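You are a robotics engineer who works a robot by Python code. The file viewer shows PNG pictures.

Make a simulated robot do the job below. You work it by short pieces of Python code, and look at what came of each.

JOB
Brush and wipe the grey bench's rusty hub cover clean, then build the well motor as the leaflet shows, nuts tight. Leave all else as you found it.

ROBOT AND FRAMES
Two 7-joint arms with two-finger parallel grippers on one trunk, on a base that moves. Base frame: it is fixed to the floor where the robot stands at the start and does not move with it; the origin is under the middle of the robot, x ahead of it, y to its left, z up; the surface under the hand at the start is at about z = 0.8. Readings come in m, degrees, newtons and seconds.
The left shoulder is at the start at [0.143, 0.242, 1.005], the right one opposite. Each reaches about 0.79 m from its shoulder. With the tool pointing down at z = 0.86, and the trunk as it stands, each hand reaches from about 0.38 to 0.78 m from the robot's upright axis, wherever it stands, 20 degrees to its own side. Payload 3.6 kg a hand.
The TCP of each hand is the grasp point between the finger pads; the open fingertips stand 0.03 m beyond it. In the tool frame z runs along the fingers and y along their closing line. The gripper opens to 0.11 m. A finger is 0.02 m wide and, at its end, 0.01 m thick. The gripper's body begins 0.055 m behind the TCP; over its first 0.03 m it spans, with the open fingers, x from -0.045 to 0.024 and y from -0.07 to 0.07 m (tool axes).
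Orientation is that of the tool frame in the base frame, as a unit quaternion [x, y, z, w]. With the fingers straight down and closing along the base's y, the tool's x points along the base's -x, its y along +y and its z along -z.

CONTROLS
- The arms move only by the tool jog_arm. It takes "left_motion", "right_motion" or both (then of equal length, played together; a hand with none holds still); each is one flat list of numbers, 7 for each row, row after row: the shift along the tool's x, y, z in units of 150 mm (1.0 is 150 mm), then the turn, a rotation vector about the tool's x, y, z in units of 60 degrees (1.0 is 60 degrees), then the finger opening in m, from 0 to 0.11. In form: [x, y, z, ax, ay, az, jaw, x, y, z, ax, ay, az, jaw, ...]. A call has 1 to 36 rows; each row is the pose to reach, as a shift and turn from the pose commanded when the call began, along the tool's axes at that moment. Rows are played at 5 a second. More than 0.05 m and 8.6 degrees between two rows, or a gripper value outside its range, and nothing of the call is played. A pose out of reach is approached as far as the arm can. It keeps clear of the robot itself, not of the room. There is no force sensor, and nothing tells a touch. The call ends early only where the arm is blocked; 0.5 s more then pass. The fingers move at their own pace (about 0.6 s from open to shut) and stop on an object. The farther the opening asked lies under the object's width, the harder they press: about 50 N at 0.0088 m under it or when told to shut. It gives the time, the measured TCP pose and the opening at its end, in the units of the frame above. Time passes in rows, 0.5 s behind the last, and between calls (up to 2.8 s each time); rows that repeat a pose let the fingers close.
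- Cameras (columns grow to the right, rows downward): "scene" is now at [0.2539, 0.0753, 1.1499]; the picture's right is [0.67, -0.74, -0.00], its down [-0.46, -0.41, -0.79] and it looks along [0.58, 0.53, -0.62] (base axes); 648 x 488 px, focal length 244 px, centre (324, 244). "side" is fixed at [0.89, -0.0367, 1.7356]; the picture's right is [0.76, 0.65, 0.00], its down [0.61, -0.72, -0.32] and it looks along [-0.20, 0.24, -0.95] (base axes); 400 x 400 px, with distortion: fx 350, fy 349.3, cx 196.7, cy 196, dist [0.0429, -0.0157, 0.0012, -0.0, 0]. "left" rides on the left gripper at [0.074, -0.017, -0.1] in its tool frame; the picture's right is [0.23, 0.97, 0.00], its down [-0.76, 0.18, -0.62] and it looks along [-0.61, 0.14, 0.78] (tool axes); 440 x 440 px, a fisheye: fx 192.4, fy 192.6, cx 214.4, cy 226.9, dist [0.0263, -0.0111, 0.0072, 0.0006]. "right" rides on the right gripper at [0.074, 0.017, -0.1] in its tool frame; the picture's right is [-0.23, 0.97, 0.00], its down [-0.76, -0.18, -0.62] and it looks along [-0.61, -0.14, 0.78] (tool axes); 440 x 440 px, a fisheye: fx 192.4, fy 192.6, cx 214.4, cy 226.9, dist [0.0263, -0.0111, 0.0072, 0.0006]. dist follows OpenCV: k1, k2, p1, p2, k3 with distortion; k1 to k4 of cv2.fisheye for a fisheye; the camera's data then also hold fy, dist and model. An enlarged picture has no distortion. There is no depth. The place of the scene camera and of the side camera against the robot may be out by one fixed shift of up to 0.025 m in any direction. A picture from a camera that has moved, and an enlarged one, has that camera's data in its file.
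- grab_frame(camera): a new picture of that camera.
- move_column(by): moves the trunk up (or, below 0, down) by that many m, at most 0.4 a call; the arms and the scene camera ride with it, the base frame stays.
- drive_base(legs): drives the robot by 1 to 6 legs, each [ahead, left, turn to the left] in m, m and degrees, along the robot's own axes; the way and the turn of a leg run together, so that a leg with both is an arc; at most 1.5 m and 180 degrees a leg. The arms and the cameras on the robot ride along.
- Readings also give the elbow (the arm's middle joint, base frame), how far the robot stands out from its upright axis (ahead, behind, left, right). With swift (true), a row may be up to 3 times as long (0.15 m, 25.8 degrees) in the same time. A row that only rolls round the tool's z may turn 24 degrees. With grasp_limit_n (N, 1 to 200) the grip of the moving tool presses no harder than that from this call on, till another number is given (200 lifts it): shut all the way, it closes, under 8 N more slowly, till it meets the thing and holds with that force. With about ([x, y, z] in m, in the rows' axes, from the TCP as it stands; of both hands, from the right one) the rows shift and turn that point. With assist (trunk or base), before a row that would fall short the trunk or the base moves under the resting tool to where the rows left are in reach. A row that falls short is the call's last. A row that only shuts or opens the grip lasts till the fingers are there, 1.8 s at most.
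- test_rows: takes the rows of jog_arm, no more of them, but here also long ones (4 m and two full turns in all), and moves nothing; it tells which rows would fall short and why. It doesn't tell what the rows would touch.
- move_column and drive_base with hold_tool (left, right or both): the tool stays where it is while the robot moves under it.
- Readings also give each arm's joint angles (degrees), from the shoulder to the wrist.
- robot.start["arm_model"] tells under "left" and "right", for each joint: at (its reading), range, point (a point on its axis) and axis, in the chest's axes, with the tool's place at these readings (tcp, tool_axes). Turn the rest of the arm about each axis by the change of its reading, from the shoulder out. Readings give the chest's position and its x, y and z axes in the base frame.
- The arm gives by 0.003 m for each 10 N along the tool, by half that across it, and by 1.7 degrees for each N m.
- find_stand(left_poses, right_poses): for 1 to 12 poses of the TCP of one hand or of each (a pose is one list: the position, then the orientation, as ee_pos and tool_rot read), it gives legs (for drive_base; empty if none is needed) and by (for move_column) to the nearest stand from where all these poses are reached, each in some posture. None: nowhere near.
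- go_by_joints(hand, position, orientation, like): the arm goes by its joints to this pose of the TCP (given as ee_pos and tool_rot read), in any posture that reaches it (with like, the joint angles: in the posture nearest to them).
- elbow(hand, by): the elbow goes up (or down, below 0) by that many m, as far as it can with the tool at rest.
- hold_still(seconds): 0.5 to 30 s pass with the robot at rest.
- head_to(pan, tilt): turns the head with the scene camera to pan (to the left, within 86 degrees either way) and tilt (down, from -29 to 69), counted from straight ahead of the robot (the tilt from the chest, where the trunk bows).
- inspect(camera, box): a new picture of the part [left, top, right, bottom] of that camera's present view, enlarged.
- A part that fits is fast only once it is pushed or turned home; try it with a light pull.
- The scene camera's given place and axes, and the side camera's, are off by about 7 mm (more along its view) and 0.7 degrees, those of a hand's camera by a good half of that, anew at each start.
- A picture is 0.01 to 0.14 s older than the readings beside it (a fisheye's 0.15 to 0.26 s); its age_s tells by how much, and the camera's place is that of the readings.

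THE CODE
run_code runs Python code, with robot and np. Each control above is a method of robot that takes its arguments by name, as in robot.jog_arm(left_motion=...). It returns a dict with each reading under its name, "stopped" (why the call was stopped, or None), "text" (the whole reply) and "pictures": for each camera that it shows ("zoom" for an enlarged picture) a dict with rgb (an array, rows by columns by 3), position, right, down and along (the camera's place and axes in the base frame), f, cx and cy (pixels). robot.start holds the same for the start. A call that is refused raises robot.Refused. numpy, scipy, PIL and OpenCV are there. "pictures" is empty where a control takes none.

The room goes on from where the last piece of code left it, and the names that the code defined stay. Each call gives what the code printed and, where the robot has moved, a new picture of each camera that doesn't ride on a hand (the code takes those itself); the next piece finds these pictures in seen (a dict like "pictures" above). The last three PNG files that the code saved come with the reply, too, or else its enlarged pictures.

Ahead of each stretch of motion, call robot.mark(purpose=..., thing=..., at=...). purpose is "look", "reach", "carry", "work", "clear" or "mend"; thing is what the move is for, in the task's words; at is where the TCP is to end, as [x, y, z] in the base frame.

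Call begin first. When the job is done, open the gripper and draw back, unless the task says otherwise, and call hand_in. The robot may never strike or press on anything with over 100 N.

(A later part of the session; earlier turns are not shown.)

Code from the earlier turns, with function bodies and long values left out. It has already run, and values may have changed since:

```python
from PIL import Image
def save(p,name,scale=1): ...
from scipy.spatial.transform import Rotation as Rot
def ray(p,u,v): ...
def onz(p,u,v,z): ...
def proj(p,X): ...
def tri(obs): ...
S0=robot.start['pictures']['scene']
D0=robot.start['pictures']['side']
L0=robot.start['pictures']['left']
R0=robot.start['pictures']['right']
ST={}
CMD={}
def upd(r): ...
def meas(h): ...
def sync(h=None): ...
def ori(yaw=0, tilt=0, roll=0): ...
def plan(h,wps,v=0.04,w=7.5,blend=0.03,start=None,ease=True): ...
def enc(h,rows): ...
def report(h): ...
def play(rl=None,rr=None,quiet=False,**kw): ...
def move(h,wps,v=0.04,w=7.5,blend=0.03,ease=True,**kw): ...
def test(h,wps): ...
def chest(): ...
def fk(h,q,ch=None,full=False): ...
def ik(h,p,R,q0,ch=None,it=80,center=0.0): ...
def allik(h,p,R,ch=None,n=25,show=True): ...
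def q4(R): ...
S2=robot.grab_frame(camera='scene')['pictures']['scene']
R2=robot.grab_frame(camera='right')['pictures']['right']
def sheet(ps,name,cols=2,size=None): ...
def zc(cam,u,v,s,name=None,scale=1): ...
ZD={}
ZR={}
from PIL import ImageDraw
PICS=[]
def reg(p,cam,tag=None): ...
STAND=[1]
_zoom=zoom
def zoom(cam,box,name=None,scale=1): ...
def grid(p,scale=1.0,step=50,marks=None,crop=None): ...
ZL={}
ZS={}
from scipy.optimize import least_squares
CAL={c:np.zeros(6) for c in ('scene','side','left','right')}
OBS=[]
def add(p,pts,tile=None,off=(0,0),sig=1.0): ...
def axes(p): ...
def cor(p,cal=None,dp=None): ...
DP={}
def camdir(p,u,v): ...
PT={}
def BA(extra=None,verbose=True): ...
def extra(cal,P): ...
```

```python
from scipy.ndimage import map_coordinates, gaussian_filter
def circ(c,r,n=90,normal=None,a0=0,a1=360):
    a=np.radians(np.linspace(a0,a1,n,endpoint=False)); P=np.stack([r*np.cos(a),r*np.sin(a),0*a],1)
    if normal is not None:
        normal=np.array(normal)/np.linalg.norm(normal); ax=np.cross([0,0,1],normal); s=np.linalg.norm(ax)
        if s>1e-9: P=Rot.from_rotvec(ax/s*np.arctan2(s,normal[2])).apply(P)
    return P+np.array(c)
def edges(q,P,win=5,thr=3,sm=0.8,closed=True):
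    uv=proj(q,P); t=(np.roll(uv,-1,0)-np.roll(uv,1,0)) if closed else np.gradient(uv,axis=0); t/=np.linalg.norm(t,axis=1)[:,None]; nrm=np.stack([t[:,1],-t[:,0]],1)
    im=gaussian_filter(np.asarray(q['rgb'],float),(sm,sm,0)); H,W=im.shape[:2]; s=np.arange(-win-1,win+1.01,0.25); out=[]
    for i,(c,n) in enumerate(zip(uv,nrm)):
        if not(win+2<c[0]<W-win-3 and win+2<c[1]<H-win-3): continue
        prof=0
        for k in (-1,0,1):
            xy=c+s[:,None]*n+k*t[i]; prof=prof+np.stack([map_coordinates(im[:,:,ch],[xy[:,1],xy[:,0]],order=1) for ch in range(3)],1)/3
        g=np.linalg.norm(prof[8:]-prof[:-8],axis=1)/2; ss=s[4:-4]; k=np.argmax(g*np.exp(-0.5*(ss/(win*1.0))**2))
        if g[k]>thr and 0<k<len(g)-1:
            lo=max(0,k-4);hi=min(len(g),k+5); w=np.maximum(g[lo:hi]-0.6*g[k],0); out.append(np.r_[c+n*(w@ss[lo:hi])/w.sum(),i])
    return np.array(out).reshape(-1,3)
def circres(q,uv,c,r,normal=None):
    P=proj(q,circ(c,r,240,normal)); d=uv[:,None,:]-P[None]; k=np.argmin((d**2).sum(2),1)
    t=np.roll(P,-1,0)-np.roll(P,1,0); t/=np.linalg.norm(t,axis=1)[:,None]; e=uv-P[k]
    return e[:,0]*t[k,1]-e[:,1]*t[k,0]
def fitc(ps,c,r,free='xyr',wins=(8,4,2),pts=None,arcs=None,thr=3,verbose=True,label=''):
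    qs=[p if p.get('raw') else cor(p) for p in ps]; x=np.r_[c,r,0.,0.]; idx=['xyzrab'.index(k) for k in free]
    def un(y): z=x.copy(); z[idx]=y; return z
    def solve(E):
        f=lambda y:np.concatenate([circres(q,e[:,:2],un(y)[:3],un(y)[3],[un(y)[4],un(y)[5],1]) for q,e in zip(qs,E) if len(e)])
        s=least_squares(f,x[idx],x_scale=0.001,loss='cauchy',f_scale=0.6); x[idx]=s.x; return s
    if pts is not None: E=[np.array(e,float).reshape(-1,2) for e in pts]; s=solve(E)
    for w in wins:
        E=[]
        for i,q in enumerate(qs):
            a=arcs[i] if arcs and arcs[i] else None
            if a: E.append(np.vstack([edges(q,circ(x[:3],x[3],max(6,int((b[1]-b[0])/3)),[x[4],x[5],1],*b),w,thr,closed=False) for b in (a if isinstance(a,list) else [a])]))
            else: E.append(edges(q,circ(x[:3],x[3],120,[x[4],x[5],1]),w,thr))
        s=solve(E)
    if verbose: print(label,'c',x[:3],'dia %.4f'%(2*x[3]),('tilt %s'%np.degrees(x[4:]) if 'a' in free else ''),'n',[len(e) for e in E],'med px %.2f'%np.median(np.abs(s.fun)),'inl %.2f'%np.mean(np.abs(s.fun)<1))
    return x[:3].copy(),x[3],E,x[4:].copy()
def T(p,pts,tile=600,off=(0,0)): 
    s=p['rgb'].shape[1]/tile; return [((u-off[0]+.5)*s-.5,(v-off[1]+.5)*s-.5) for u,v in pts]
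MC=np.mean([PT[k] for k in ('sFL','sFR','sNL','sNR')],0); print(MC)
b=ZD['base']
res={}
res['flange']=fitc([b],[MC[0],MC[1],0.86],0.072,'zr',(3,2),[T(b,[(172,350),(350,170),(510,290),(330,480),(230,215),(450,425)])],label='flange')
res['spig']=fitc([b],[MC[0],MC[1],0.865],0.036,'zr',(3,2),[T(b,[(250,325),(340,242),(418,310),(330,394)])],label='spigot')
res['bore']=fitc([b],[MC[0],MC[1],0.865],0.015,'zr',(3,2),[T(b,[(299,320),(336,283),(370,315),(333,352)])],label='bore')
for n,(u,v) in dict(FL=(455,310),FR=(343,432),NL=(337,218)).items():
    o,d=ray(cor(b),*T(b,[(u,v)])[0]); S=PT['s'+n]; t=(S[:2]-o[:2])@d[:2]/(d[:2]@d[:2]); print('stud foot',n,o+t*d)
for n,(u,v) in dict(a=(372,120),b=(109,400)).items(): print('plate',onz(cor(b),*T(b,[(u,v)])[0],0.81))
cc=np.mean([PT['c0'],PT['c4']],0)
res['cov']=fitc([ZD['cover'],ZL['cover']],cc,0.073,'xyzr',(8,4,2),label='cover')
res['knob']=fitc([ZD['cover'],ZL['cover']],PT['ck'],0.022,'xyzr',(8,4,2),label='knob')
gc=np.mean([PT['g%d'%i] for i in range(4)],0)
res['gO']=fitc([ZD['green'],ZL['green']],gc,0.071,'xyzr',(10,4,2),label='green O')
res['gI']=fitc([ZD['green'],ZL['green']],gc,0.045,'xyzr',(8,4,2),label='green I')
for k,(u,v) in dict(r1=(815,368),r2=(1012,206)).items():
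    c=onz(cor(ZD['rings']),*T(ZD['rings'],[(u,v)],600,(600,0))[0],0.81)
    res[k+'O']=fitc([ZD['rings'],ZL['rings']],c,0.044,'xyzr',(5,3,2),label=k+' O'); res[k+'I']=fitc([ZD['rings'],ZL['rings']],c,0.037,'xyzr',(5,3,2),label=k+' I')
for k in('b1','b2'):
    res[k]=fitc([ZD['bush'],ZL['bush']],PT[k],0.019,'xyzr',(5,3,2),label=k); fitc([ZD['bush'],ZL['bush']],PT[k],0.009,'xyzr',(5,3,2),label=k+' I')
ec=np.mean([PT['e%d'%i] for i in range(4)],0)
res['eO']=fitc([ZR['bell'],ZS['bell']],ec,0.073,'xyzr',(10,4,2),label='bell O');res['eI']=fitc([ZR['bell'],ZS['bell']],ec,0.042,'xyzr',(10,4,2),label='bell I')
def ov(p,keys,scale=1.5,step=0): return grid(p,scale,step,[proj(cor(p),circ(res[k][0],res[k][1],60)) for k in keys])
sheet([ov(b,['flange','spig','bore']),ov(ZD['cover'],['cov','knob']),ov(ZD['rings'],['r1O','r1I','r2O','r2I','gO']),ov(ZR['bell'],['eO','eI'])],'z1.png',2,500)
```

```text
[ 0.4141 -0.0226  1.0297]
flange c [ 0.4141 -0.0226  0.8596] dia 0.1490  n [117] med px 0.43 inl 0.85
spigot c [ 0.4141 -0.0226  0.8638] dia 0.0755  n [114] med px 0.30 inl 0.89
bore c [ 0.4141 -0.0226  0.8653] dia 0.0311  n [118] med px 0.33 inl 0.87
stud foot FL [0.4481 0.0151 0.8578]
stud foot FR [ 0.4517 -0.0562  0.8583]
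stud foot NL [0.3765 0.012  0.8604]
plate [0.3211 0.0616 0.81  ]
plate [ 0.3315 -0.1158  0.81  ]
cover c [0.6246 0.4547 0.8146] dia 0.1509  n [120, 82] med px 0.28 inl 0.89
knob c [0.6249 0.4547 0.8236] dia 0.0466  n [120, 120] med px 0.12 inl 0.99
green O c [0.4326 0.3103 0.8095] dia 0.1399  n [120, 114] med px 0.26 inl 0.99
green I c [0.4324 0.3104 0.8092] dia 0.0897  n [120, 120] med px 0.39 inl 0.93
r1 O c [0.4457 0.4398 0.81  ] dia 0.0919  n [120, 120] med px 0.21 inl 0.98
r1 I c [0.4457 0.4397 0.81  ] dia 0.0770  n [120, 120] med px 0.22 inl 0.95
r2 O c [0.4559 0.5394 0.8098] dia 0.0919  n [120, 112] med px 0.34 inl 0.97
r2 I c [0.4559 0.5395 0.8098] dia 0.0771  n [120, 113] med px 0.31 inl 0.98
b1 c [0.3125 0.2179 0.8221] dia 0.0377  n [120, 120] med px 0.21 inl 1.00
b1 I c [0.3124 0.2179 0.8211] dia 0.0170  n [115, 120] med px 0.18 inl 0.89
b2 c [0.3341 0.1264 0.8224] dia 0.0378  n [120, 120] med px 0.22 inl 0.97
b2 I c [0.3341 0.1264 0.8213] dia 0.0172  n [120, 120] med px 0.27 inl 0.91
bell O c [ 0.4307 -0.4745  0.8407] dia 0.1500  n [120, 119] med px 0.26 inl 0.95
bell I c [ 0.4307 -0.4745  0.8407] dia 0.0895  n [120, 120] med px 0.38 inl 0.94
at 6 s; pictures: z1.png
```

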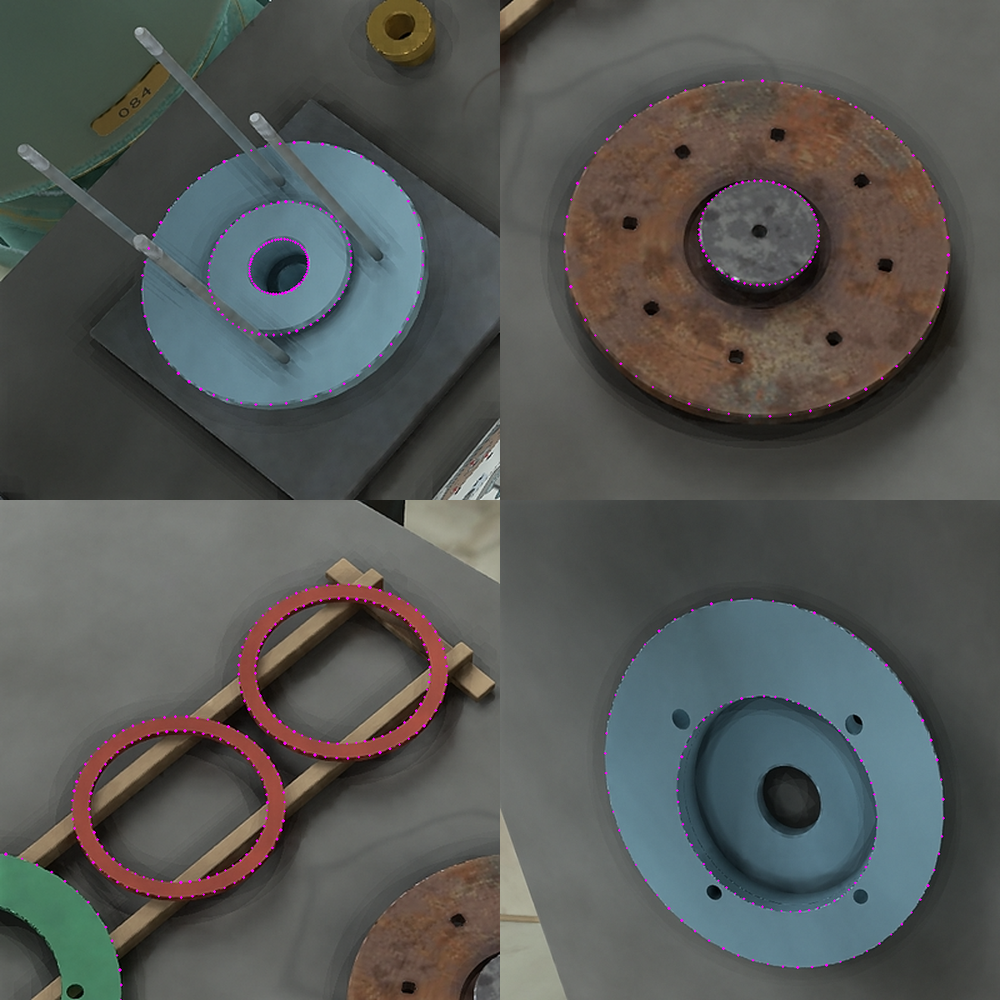

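```python
ZS['stator']=zc('scene',392,385,160); ZS['disc']=zc('scene',452,460,110); ZS['rot']=zc('scene',55,410,150); ZS['base']=zc('scene',250,440,170)
ZR['disc']=zc('right',165,30,90); ZR['seal']=zc('right',388,88,50); ZR['wrench2']=zc('right',352,158,96); ZR['st']=zc('right',215,36,72)
sheet([ZS[k] for k in ('stator','disc','rot','base')],'z1.png',2)
sheet([ZR[k] for k in ('disc','seal','wrench2','st')],'z2.png',2,500)
d0=cor(D0); r2=cor(R2); s2=cor(S2); s0=cor(S0)
print('table: FL',onz(d0,164,23,0.8),'BL',onz(d0,339,118,0.8),'front',onz(cor(ZD['bush']),*T(ZD['bush'],[(600,950)],600,(600,600))[0],0.8),onz(cor(ZD['bush']),*T(ZD['bush'],[(937,600)],600,(600,600))[0],0.8),'FR',onz(r2,119,222,0.8),'BR',onz(r2,367,232,0.8))
for n,(u,v) in dict(hole=(1122,676),hend=(1145,655),neck=(935,870),tip=(668,1143),hl=(1030,745),hr=(1062,778),bl=(760,1010),br=(812,1058)).items():
    print('brush',n,onz(cor(ZD['brush']),*T(ZD['brush'],[(u,v)],600,(600,600))[0],0.83))
```

```text
table: FL [0.2288 0.5869 0.8   ] BL [0.8707 0.6513 0.8   ] front [0.2475 0.1038 0.8   ] [0.2374 0.2716 0.8   ] FR [ 0.2933 -0.6811  0.8   ] BR [ 0.9578 -0.6318  0.8   ]
brush hole [0.8107 0.037  0.83  ]
brush hend [0.8125 0.05   0.83  ]
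brush neck [ 0.8026 -0.0728  0.83  ]
brush tip [ 0.7907 -0.2186  0.83  ]
brush hl [ 0.7996 -0.0096  0.83  ]
brush hr [ 0.8187 -0.0113  0.83  ]
brush bl [ 0.7846 -0.1588  0.83  ]
brush br [ 0.8131 -0.1587  0.83  ]
at 6 s; pictures: z1.png, z2.png
```

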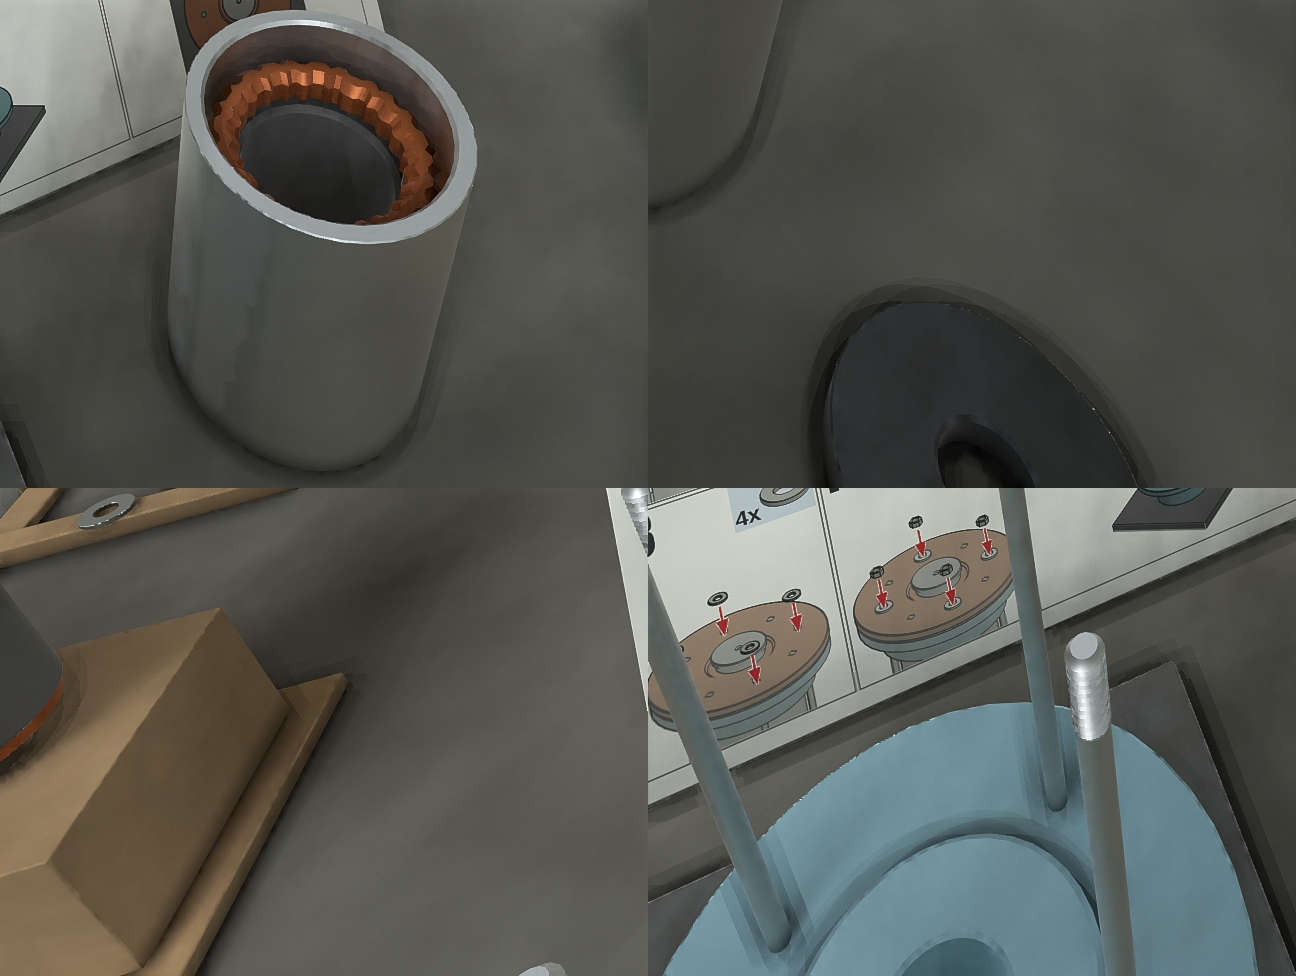

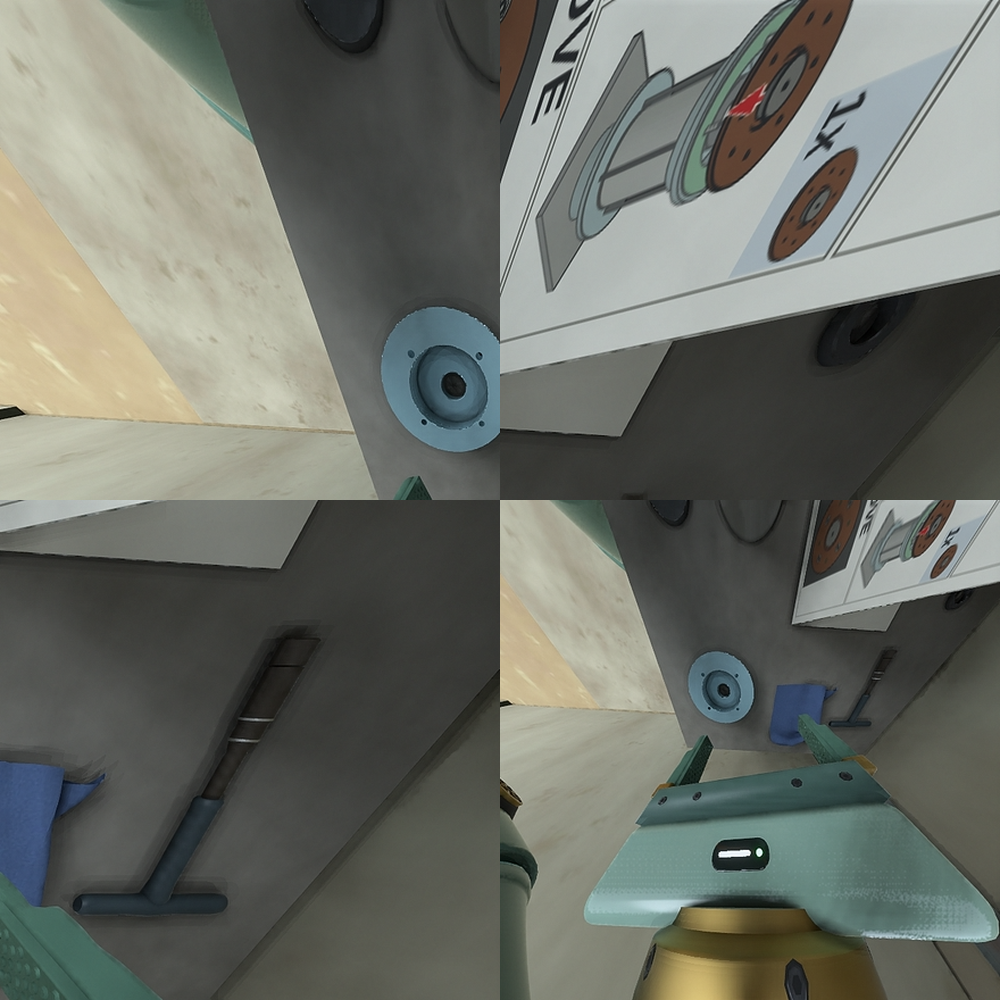

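```python
p1,p2=ZS['stator'],ZD['stator']
res['stO']=fitc([p1,p2],[0.46,-0.22,0.92],0.046,'xyzr',(3,2),[[(185,110),(300,11),(430,70),(477,155),(370,243),(240,190)],T(p2,[(100,702),(200,738),(250,855),(190,985),(40,1045)],600,(0,600))],label='stator O')
res['stI']=fitc([p1,p2],res['stO'][0],0.039,'zr',(3,2),[[(204,105),(455,150),(360,225),(250,185)],T(p2,[(226,860),(170,975),(40,1021)],600,(0,600))],label='stator I')
res['stB']=fitc([p1,p2],res['stO'][0]*[1,1,0]+[0,0,0.8],0.045,'zr',(),[[(175,370),(230,440),(320,470),(400,437)],T(p2,[(424,915),(385,1020),(270,1090)],600,(0,600))],label='stator bottom')
res['core']=fitc([p1,p2],res['stO'][0]-[0,0,0.03],0.026,'zr',(),[[(243,150),(300,113),(360,135),(394,190)],T(p2,[(37,900),(70,832),(140,803)],600,(0,600))],label='core')
res['disc']=fitc([ZS['disc'],R0],[0.36,-0.24,0.81],0.03,'xyzr',(),[[(832-648,390),(860-648,320),(930-648,302),(1030-648,340),(1100-648,418)],[(63/2,262/2),(86/2,300/2),(72/2,325/2),(43/2,300/2)]],label='disc')
res['disc']=fitc([ZS['disc']],[0.36,-0.24,0.81],0.03,'xyr',(),[[(832-648,390),(860-648,320),(930-648,302),(1030-648,340),(1100-648,418),(1138-648,480)]],label='disc z=.81')
p=ZD['seal']
res['seal']=fitc([p],[0.845,-0.27,0.808],0.015,'xyr',(3,2),[T(p,[(368,985),(420,922),(478,985),(420,1048)],600,(0,600))],label='seal',thr=1)
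fitc([p],[0.845,-0.27,0.808],0.01,'xyr',(3,2),[T(p,[(388,985),(420,950),(455,985),(420,1021)],600,(0,600))],label='seal I',thr=1)
print('seal by right',tri([(cor(p),*T(p,[(421,985)],600,(0,600))[0]),(cor(ZR['seal']),*T(ZR['seal'],[(868,315)],500,(500,0))[0])]))
p=ZD['rotor']
rt=tri([(cor(p),*T(p,[(877,702)],600,(600,600))[0]),(cor(S0),378.3,182),(cor(R0),413,295)]); print('rotor tip',rt)
c=rt[0]
fitc([p],c,0.008,'zr',(),[T(p,[(848,705),(878,680),(910,706),(880,730)],600,(600,600))],label='shaft top')
fitc([p],c-[0,0,0.04],0.022,'zr',(),[T(p,[(806,790),(968,785),(885,856),(920,720)],600,(600,600))],label='copper top')
fitc([p],c-[0,0,0.12],0.025,'zr',(),[T(p,[(822,915),(900,955),(978,900)],600,(600,600))],label='core bottom')
print('block',tri([(cor(p),*T(p,[(913,1068)],600,(600,600))[0]),(cor(ZS['rot']),220,608-488)]))
p=ZR['wrench2']
for n,(u,v) in dict(sock=(300,636),ring=(256,722),neck=(207,803),T=(155,902),Ta=(76,903),Tb=(226,903)).items(): print('wrench',n,onz(cor(p),*T(p,[(u,v)],500,(0,500))[0],0.808))
p=ZR['cloth']
for n,(u,v) in dict(a=(707,167),b=(1026,174),c=(668,530),d=(800,560),hump=(780,480),e=(990,420)).items(): print('cloth',n,onz(cor(p),*T(p,[(u,v)],600,(600,0))[0],0.803))
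sheet([ov(p1,['stO','stI','stB','core'],1),ov(ZD['seal'],['seal'],1.2)],'z1.png',2)
```

```text
stator O c [ 0.4679 -0.2204  0.9085] dia 0.0902  n [120, 64] med px 0.38 inl 0.70
stator I c [ 0.4679 -0.2204  0.9075] dia 0.0775  n [120, 51] med px 0.28 inl 0.83
stator bottom c [ 0.4679 -0.2204  0.7982] dia 0.0918  n [4, 3] med px 0.88 inl 0.57
core c [ 0.4679 -0.2204  0.8804] dia 0.0483  n [4, 3] med px 1.03 inl 0.43
disc c [ 0.3612 -0.2418  0.8028] dia 0.0554  n [5, 4] med px 0.23 inl 0.78
disc z=.81 c [ 0.3582 -0.2373  0.81  ] dia 0.0557  n [6] med px 1.33 inl 0.50
seal c [ 0.8478 -0.2715  0.808 ] dia 0.0293  n [114] med px 0.48 inl 0.81
seal I c [ 0.848  -0.2719  0.808 ] dia 0.0170  n [118] med px 0.17 inl 0.85
seal by right (array([ 0.8467, -0.2719,  0.8039]), [0.0016456126078367025, 0.0016456126078368955])
rotor tip (array([0.6034, 0.2484, 0.9788]), [0.0009181903014632849, 0.0015940045188048875, 0.0015650759972738492])
shaft top c [0.6034 0.2484 0.9789] dia 0.0150  n [4] med px 0.06 inl 0.75
copper top c [0.6034 0.2484 0.9342] dia 0.0443  n [4] med px 0.33 inl 0.75
core bottom c [0.6034 0.2484 0.8774] dia 0.0525  n [3] med px 0.11 inl 0.67
block (array([0.641 , 0.2116, 0.8539]), [0.00011206679723409227, 0.00011206679723404756])
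wrench sock [ 0.7861 -0.3521  0.808 ]
wrench ring [ 0.7948 -0.394   0.808 ]
wrench neck [ 0.7994 -0.4432  0.808 ]
wrench T [ 0.8134 -0.5199  0.808 ]
wrench Ta [ 0.7481 -0.5289  0.808 ]
wrench Tb [ 0.8731 -0.5134  0.808 ]
cloth a [ 0.5632 -0.4484  0.803 ]
cloth b [ 0.6875 -0.4355  0.803 ]
cloth c [ 0.5879 -0.6173  0.803 ]
cloth d [ 0.664  -0.6277  0.803 ]
cloth hump [ 0.6369 -0.5805  0.803 ]
cloth e [ 0.7254 -0.5363  0.803 ]
at 6 s; pictures: z1.png
```

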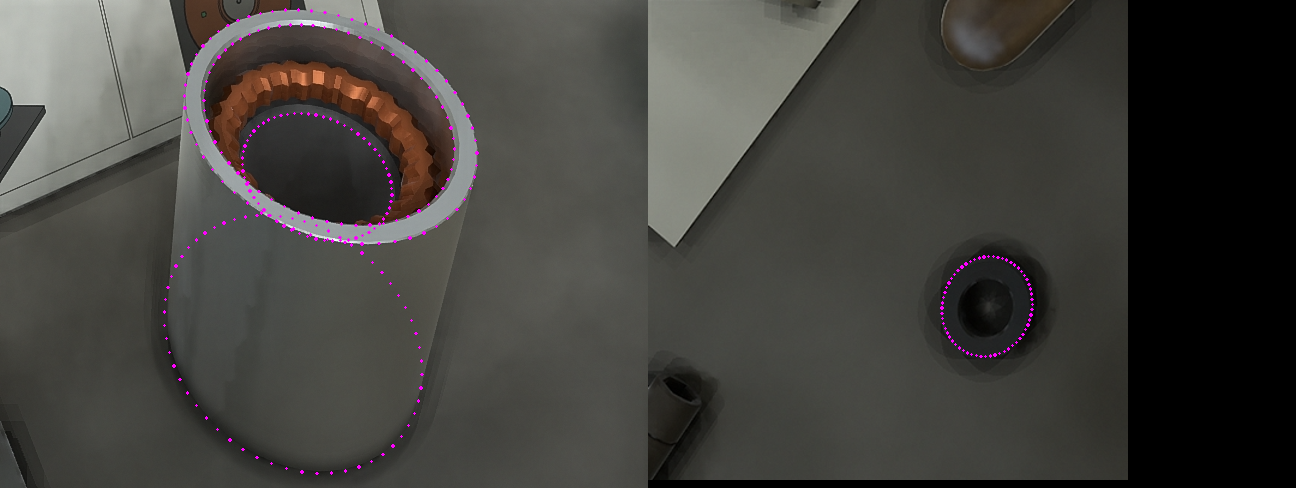

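```python
pl=zoom('left',[85,10,225,110]); pr=zoom('right',[50,25,170,150]); ps=zoom('side',[0,20,130,190])
def lines(p):
    q=cor(p); m=[]
    for x,col in ((0.15,(0,255,0)),(0.2,(255,255,0)),(0.25,(255,0,255))):
        m.append((proj(q,[[x,0,z] for z in np.arange(0.3,1.01,0.025)]),col))
    m.append((proj(q,[[0.254-0.058*y,y,0.8] for y in np.arange(-0.6,0.6,0.05)]),(255,0,0)))
    return grid(p,1.4,0,m)
sheet([lines(pl),lines(pr),lines(ps)],'z1.png',3,560)
for h,pp in (('left',[[0.81,0.0,0.83]+q4(ori(0,30))]),('right',[[0.848,-0.272,0.82]+q4(ori(20,60))]),('left',[[0.81,0.2,0.83]+q4(ori(0))]),('right',[[0.414,-0.023,1.22]+q4(ori(0))]),('right',[[0.414,-0.023,1.15]+q4(ori(0))]),('right',[[0.414,-0.023,1.06]+q4(ori(0))])):
    print(h,pp,robot.find_stand(**{h+'_poses':pp})['text'])
```

```text
left [[0.81, 0.0, 0.83, np.float64(0.0), np.float64(0.9659258262890683), np.float64(0.0), np.float64(0.25881904510252074)]] legs: [[0.0, -0.075, 0.0], [0.0, 0.0, -30.0]]
by: 0.0
right [[0.848, -0.272, 0.82, np.float64(-0.1503837331804353), np.float64(0.8528685319524432), np.float64(0.08682408883346515), np.float64(0.4924038765061039)]] legs: [[0.0, -0.075, 0.0], [0.0, 0.0, 30.0]]
by: 0.0
left [[0.81, 0.2, 0.83, np.float64(0.0), np.float64(1.0), np.float64(0.0), np.float64(0.0)]] legs: [[0.075, 0.15, 0.0], [0.0, 0.0, -60.0]]
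by: 0.1
right [[0.414, -0.023, 1.22, np.float64(0.0), np.float64(1.0), np.float64(0.0), np.float64(0.0)]] legs: []
by: 0.2
right [[0.414, -0.023, 1.15, np.float64(0.0), np.float64(1.0), np.float64(0.0), np.float64(0.0)]] legs: []
by: 0.0
right [[0.414, -0.023, 1.06, np.float64(0.0), np.float64(1.0), np.float64(0.0), np.float64(0.0)]] legs: []
by: 0.0
at 6 s; pictures: scene, side, z1.png
```

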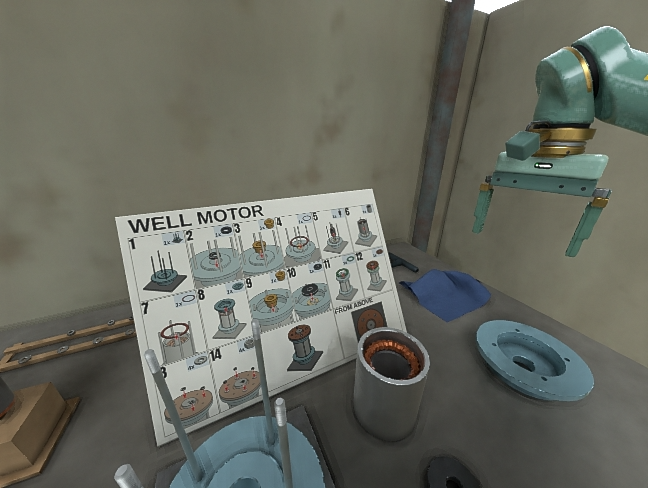

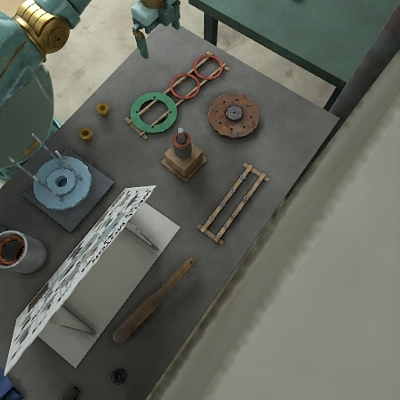

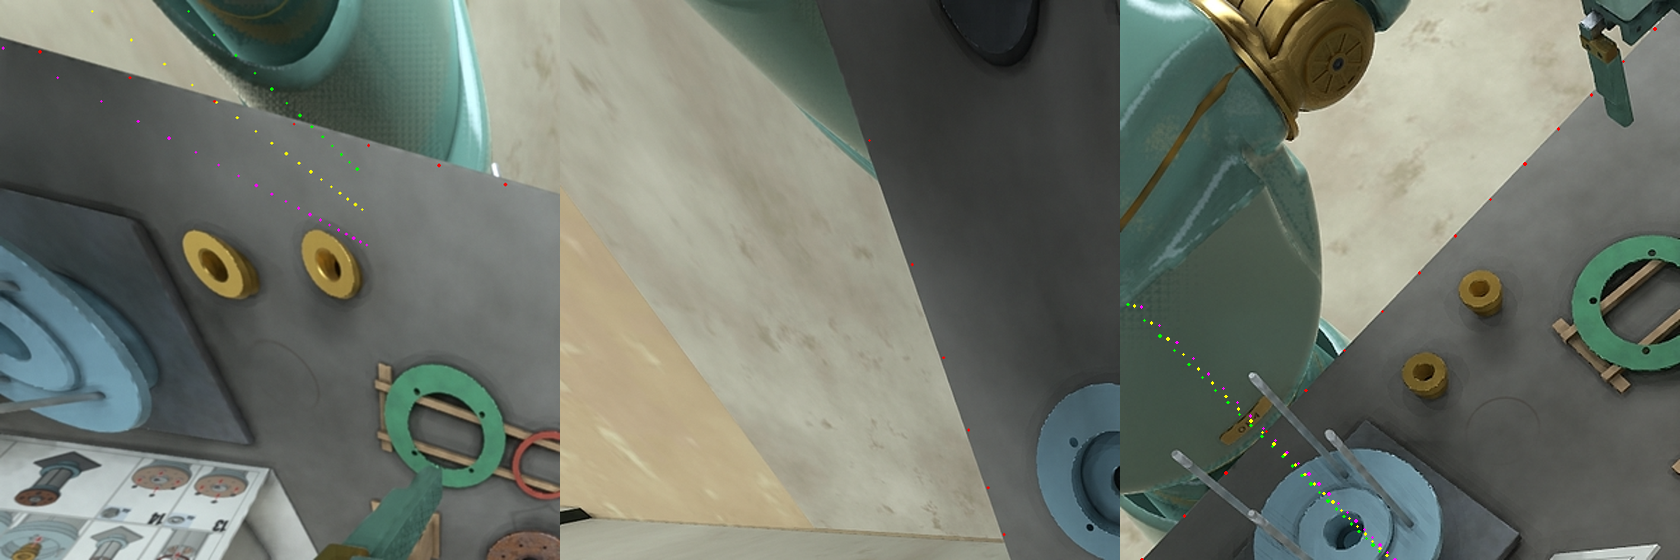

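```python
ZS['cloth']=zc('scene',447,292,108); ZR['cloth2']=zc('right',285,185,84)
def gridpts(p,z,xs,ys):
    return proj(cor(p),[[x,y,z] for x in xs for y in ys])
xs=np.arange(0.56,0.73,0.04); ys=np.arange(-0.62,-0.43,0.04)
sheet([grid(ZS['cloth'],1.2,50,[gridpts(ZS['cloth'],0.803,xs,ys)]),grid(ZR['cloth2'],1.5,50,[gridpts(ZR['cloth2'],0.803,xs,ys)])],'z1.png',2)
for yaw in (-30,-60,-90):
  for tilt in (0,15):
    print(yaw,tilt,end=' '); test('right',[([0.62,-0.54,0.93],ori(yaw,tilt)),([0.635,-0.55,0.832],ori(yaw,tilt))])
```

```text
-30 0 right hand would fall short: row 1, 2 (row 1: joint 3, 7 at its end (1 is at the shoulder); short by 0.06 m and 14.0 degrees; another posture of the arm reaches the last pose; with assist the robot looks for a place from which the rows are in reach)
-30 15 right hand would fall short: row 1 (row 1: joint 3, 7 at its end (1 is at the shoulder); short by 0.003 m and 1.0 degrees; another posture of the arm reaches the last pose; with assist the robot looks for a place from which the rows are in reach)
-60 0 every row is in reach
-60 15 every row is in reach
-90 0 every row is in reach
-90 15 every row is in reach
at 6 s; pictures: scene, side, z1.png
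```

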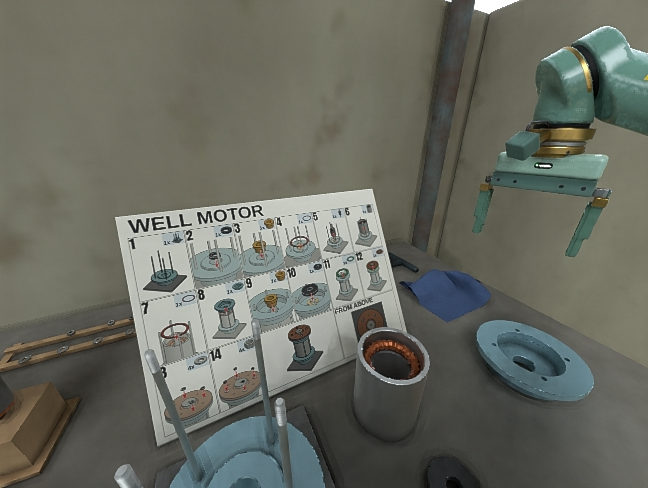

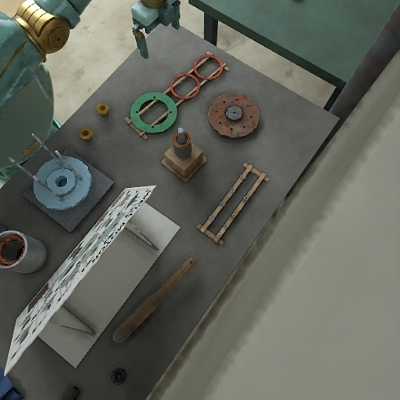

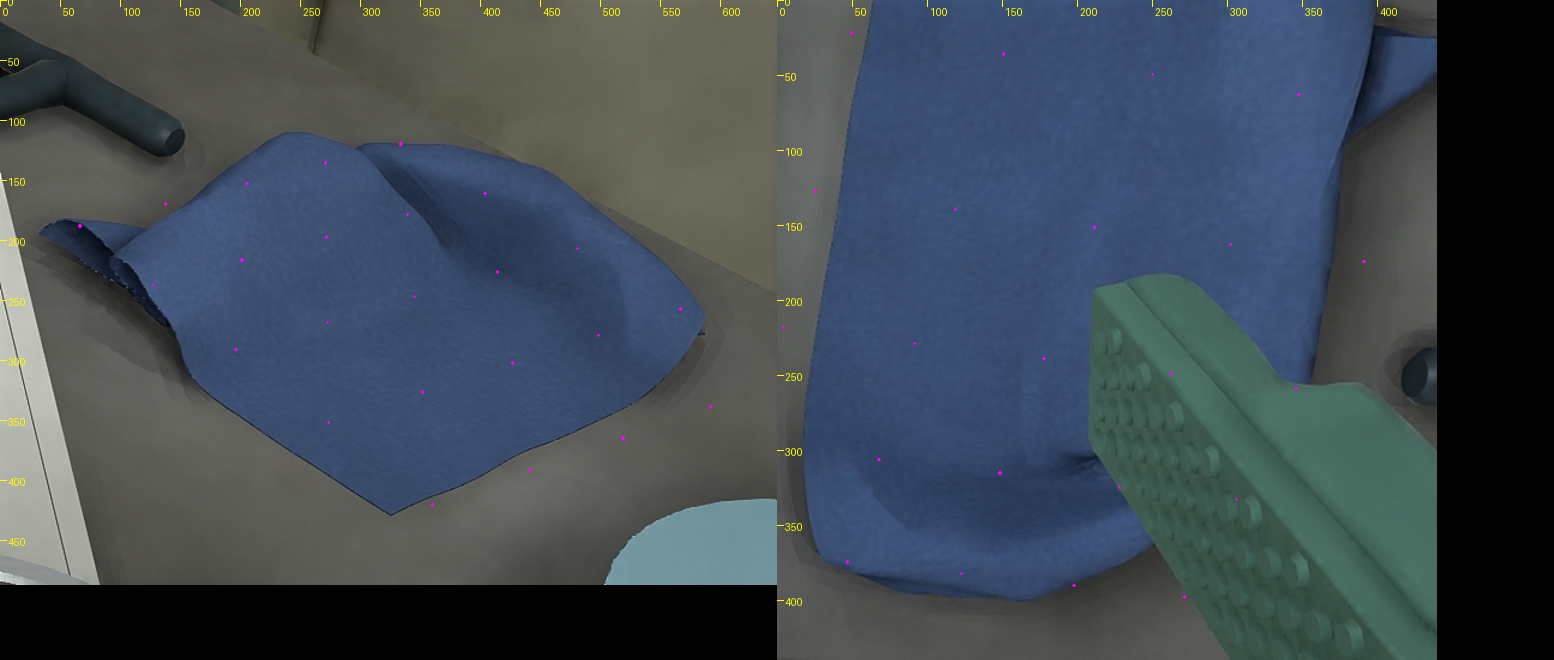

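```python
def grip(h,w,n=1,**kw):
    p,R=CMD[h]; rows=[(p,R,w)]*n
    return play(rl=rows if h=='left' else None,rr=rows if h=='right' else None,**kw)
def newstand(): STAND[0]+=1
def shot(cam,name=None,scale=1):
    p=reg(robot.grab_frame(camera=cam)['pictures'][cam],cam)
    if name: save(p,name,scale)
    return p
CLOTH=np.array([0.645,-0.535,0.830])
wps=[(CLOTH+[-0.005,0,0.08],ori(-90),0.07),(CLOTH+[0,0,0.012],ori(-90),0.07)]
t=test('right',wps+[(CLOTH,)])
if 'every row' in t['text']:
    robot.mark(purpose='reach',thing='cloth',at=list(CLOTH))
    rows=plan('right',wps); rows+=[(CLOTH+[0,0,0.004],ori(-90),0.07),(CLOTH,ori(-90),0.07)]
    play(rr=rows); newstand()
    shot('right','r.png',2)
```

```text
every row is in reach
right t=8.7 pos [ 0.6437 -0.5362  0.8343] err mm [-1.3 -1.2  4.3] rot err [ 0.16 -0.16 -0.16] w 0.0701 q [116.7, 50.3, -101.4, 41.8, -116.6, 107.7, -133.3]
at 9 s; pictures: scene, side, r.png
```

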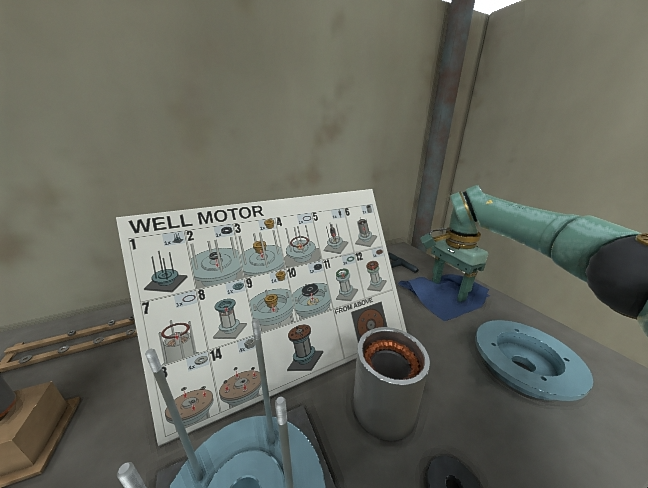

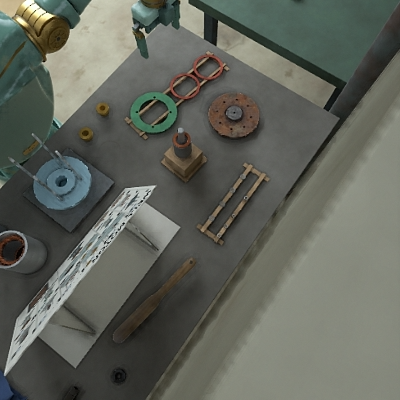

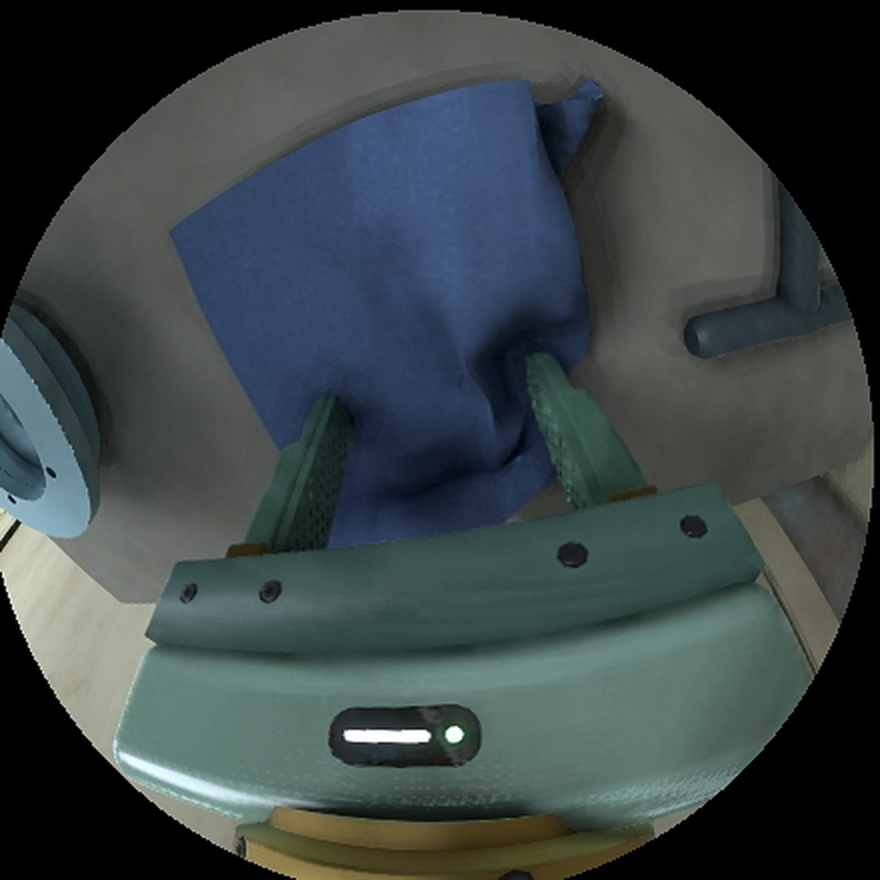

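```python
p,R=CMD['right']
play(rr=[(p+[0,0,0.001],R,0.0),(p+[0,0,0.001],R,0.0),(p+[0,0,0.002],R,0.0),(p+[0,0,0.002],R,0.0)])
robot.mark(purpose='carry',thing='cloth',at=[0.52,-0.45,1.02])
move('right',[(CLOTH+[-0.01,0.0,0.14],),([0.52,-0.45,1.02],ori(-80))]); newstand()
shot('right','r.png',1.5)
```

```text
right t=10.5 pos [ 0.6457 -0.5364  0.8354] err mm [ 0.7 -1.4  3.4] rot err [-0.16 -0.32 -0.16] w 0.0018 q [117.0, 50.3, -101.5, 42.1, -116.9, 107.7, -132.9]
right t=12.8 pos [ 0.5194 -0.4508  1.0221] err mm [-0.6 -0.8  2.1] rot err [-0.07 -0.09 -0.18] w 0.0018 q [155.5, 66.2, -111.9, 86.7, -130.2, 143.6, -136.4]
at 13 s; pictures: scene, side, r.png
```

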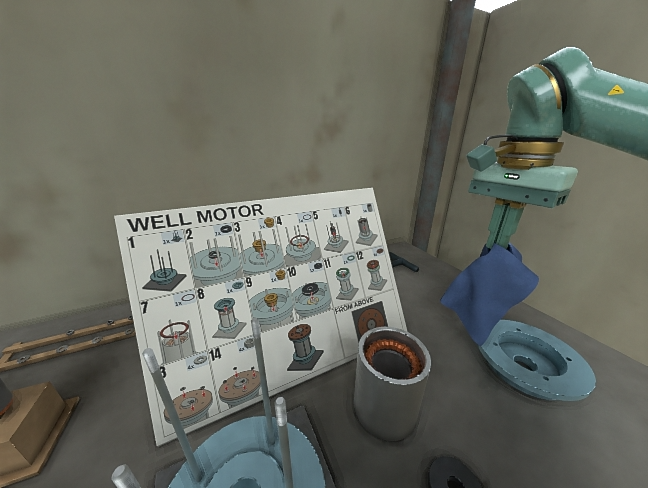

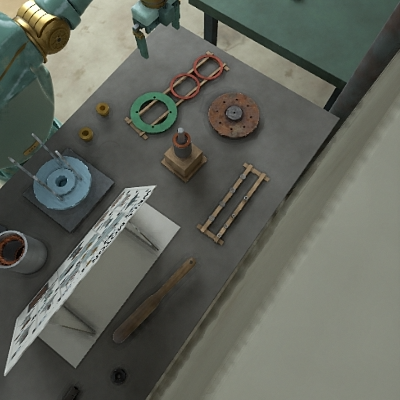

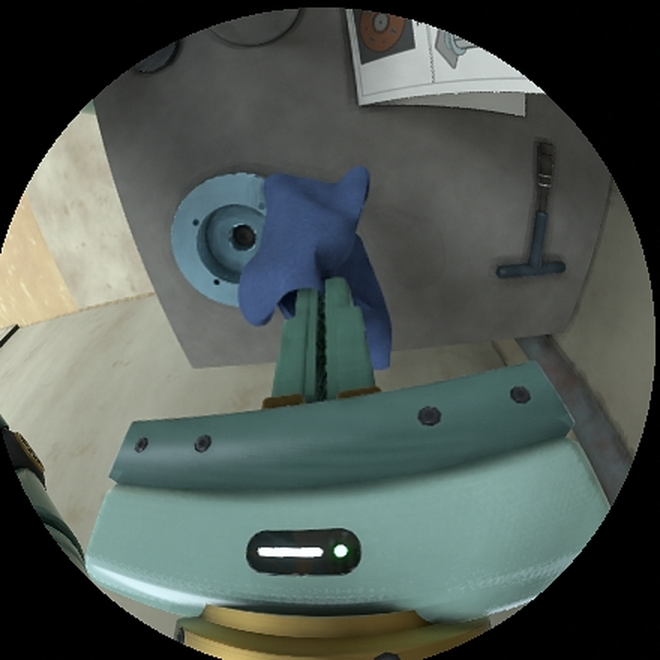

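```python
def fs(l=None,r=None):
    kw={}
    if l: kw['left_poses']=[[float(x) for x in list(p)+q4(R)] for p,R in l]
    if r: kw['right_poses']=[[float(x) for x in list(p)+q4(R)] for p,R in r]
    try: o=robot.find_stand(**kw); return o.get('legs'),o.get('by')
    except Exception as e: return str(e)
for y in (0.0,-0.06,-0.13):
    for tilt in (0,25,45):
        print(y,tilt,fs([([0.806,y,0.85],ori(-92,tilt))]),'|',fs([([0.806,y,0.85],ori(88,-tilt))]))
print('cover L',fs([([0.625,0.55,0.87],ori(-90,25)),([0.7,0.55,0.87],ori(-90,25)),([0.55,0.65,0.87],ori(-90,25))]))
print('cover R',fs(None,[([0.625,0.52,0.85],ori(0)),([0.69,0.455,0.85],ori(0))]))
print('seal',fs(None,[([0.848,-0.272,0.83],ori(0))]))
print('far',fs(None,[([0.95,0.3,0.83],ori(0))]),fs([([0.9,0.3,0.83],ori(0))]))
```

```text
0.0 0 ([[0.075, 0.0, 0.0], [0.0, 0.0, -60.0]], 0.1) | ([[0.075, 0.0, 0.0], [0.0, 0.0, -60.0]], 0.1)
0.0 25 ([[0.075, 0.0, 0.0], [0.0, 0.0, -60.0]], 0.1) | ([[0.075, 0.0, 0.0], [0.0, 0.0, -60.0]], 0.1)
0.0 45 ([[0.15, 0.0, 0.0], [0.0, 0.0, -60.0]], 0.2) | ([[0.15, 0.0, 0.0], [0.0, 0.0, -60.0]], 0.2)
-0.06 0 ([[0.075, -0.075, 0.0], [0.0, 0.0, -60.0]], 0.1) | ([[0.075, -0.075, 0.0], [0.0, 0.0, -60.0]], 0.1)
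-0.06 25 ([[0.075, 0.0, 0.0], [0.0, 0.0, -60.0]], 0.1) | ([[0.075, 0.0, 0.0], [0.0, 0.0, -60.0]], 0.1)
-0.06 45 ([[0.075, 0.0, 0.0], [0.0, 0.0, -60.0]], 0.1) | ([[0.075, 0.0, 0.0], [0.0, 0.0, -60.0]], 0.1)
-0.13 0 ([[0.075, -0.075, 0.0], [0.0, 0.0, -60.0]], 0.1) | ([[0.075, -0.075, 0.0], [0.0, 0.0, -60.0]], 0.1)
-0.13 25 ([[0.075, -0.075, 0.0], [0.0, 0.0, -60.0]], 0.1) | ([[0.075, -0.075, 0.0], [0.0, 0.0, -60.0]], 0.1)
-0.13 45 ([[0.075, 0.0, 0.0], [0.0, 0.0, -60.0]], 0.1) | ([[0.075, 0.0, 0.0], [0.0, 0.0, -60.0]], 0.1)
cover L ([[0.075, 0.3, 0.0], [0.0, 0.0, -15.0]], 0.1)
cover R ([[0.0, 0.225, 0.0], [0.0, 0.0, 60.0]], 0.0)
seal ([[0.15, -0.375, 0.0], [0.0, 0.0, 60.0]], 0.1)
far (None, None) ([[0.15, 0.225, 0.0], [0.0, 0.0, -60.0]], 0.2)
at 14 s; pictures: scene, side
```

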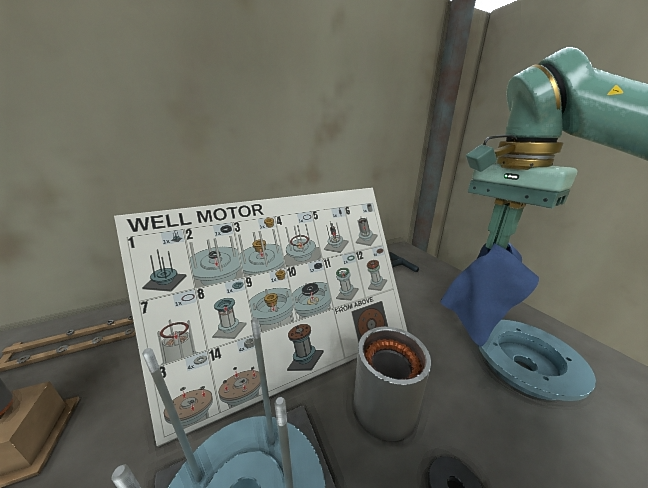

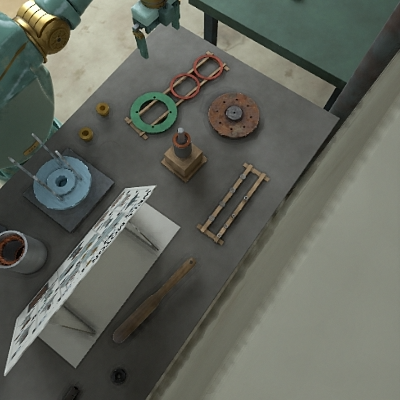

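```python
robot.mark(purpose='reach',thing='brush',at=[0.806,-0.03,0.85])
r=robot.move_column(by=0.2); upd(r); sync(); newstand(); print(r['text'])
```

```text
clock: 16.7
left_ee_pos: [0.3948, 0.4105, 1.2176]
left_tool_rot: [0.0, 1.0, -0.002, 0.001]
left_gripper_width: 0.1101
left_joint angles: [0.2, 125.3, 17.7, 102.9, -88.9, 109.0, 165.7]
left_elbow: [0.1165, 0.49, 1.3923]
right_ee_pos: [0.5195, -0.4513, 1.2199]
right_tool_rot: [0.644, 0.765, 0.0, 0.002]
right_gripper_width: 0.0018
right_joint angles: [137.7, 51.3, -120.1, 65.0, -115.7, 128.7, -136.5]
right_elbow: [0.2405, -0.4672, 1.3386]
trunk travel left (down, up): [-0.325, 0.438]
robot x, y, heading: [-0.0012, 0.0003, 0.3]
stands out: [0.579, 0.28, 0.567, 0.542]
chest position: [0.0464, -0.0009, 1.2105]
chest axes: [[0.9918, 0.0, -0.1276], [0.0, 1.0, 0.0001], [0.1276, -0.0001, 0.9918]]
head pan, tilt: [-22.0, 25.1]
at 17 s; pictures: scene, side
```

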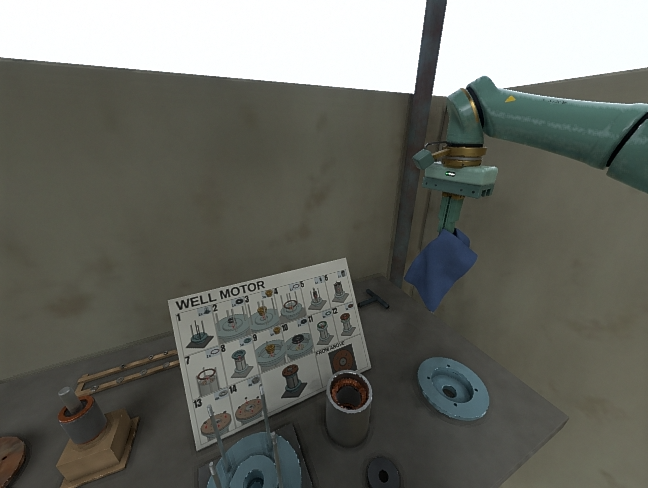

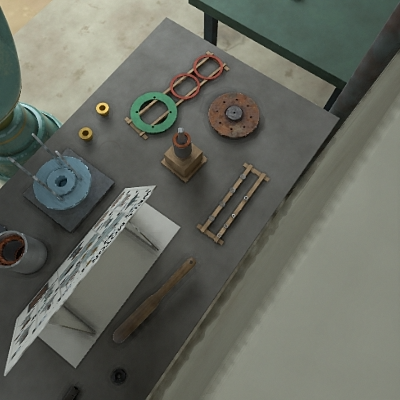

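```python
L3=shot('left','l.png',2); S3=shot('scene')
ps=zoom('side',[0,60,120,200]); pl=zoom('left',[110,10,260,130])
def ring(p,r,z,c=(0,0)): return proj(cor(p),circ([c[0],c[1],z],r,40))
sheet([grid(ps,1.6,0,[(ring(ps,0.1,0.8),(255,0,255)),(ring(ps,0.1,0.6),(255,255,0)),(ring(ps,0.28,0.2),(255,0,0))]),grid(pl,1.5,0,[(ring(pl,0.1,0.8),(255,0,255)),(ring(pl,0.1,0.6),(255,255,0)),(ring(pl,0.28,0.2),(255,0,0))])],'z1.png',2)
```

```text
at 18 s; pictures: l.png, z1.png
```

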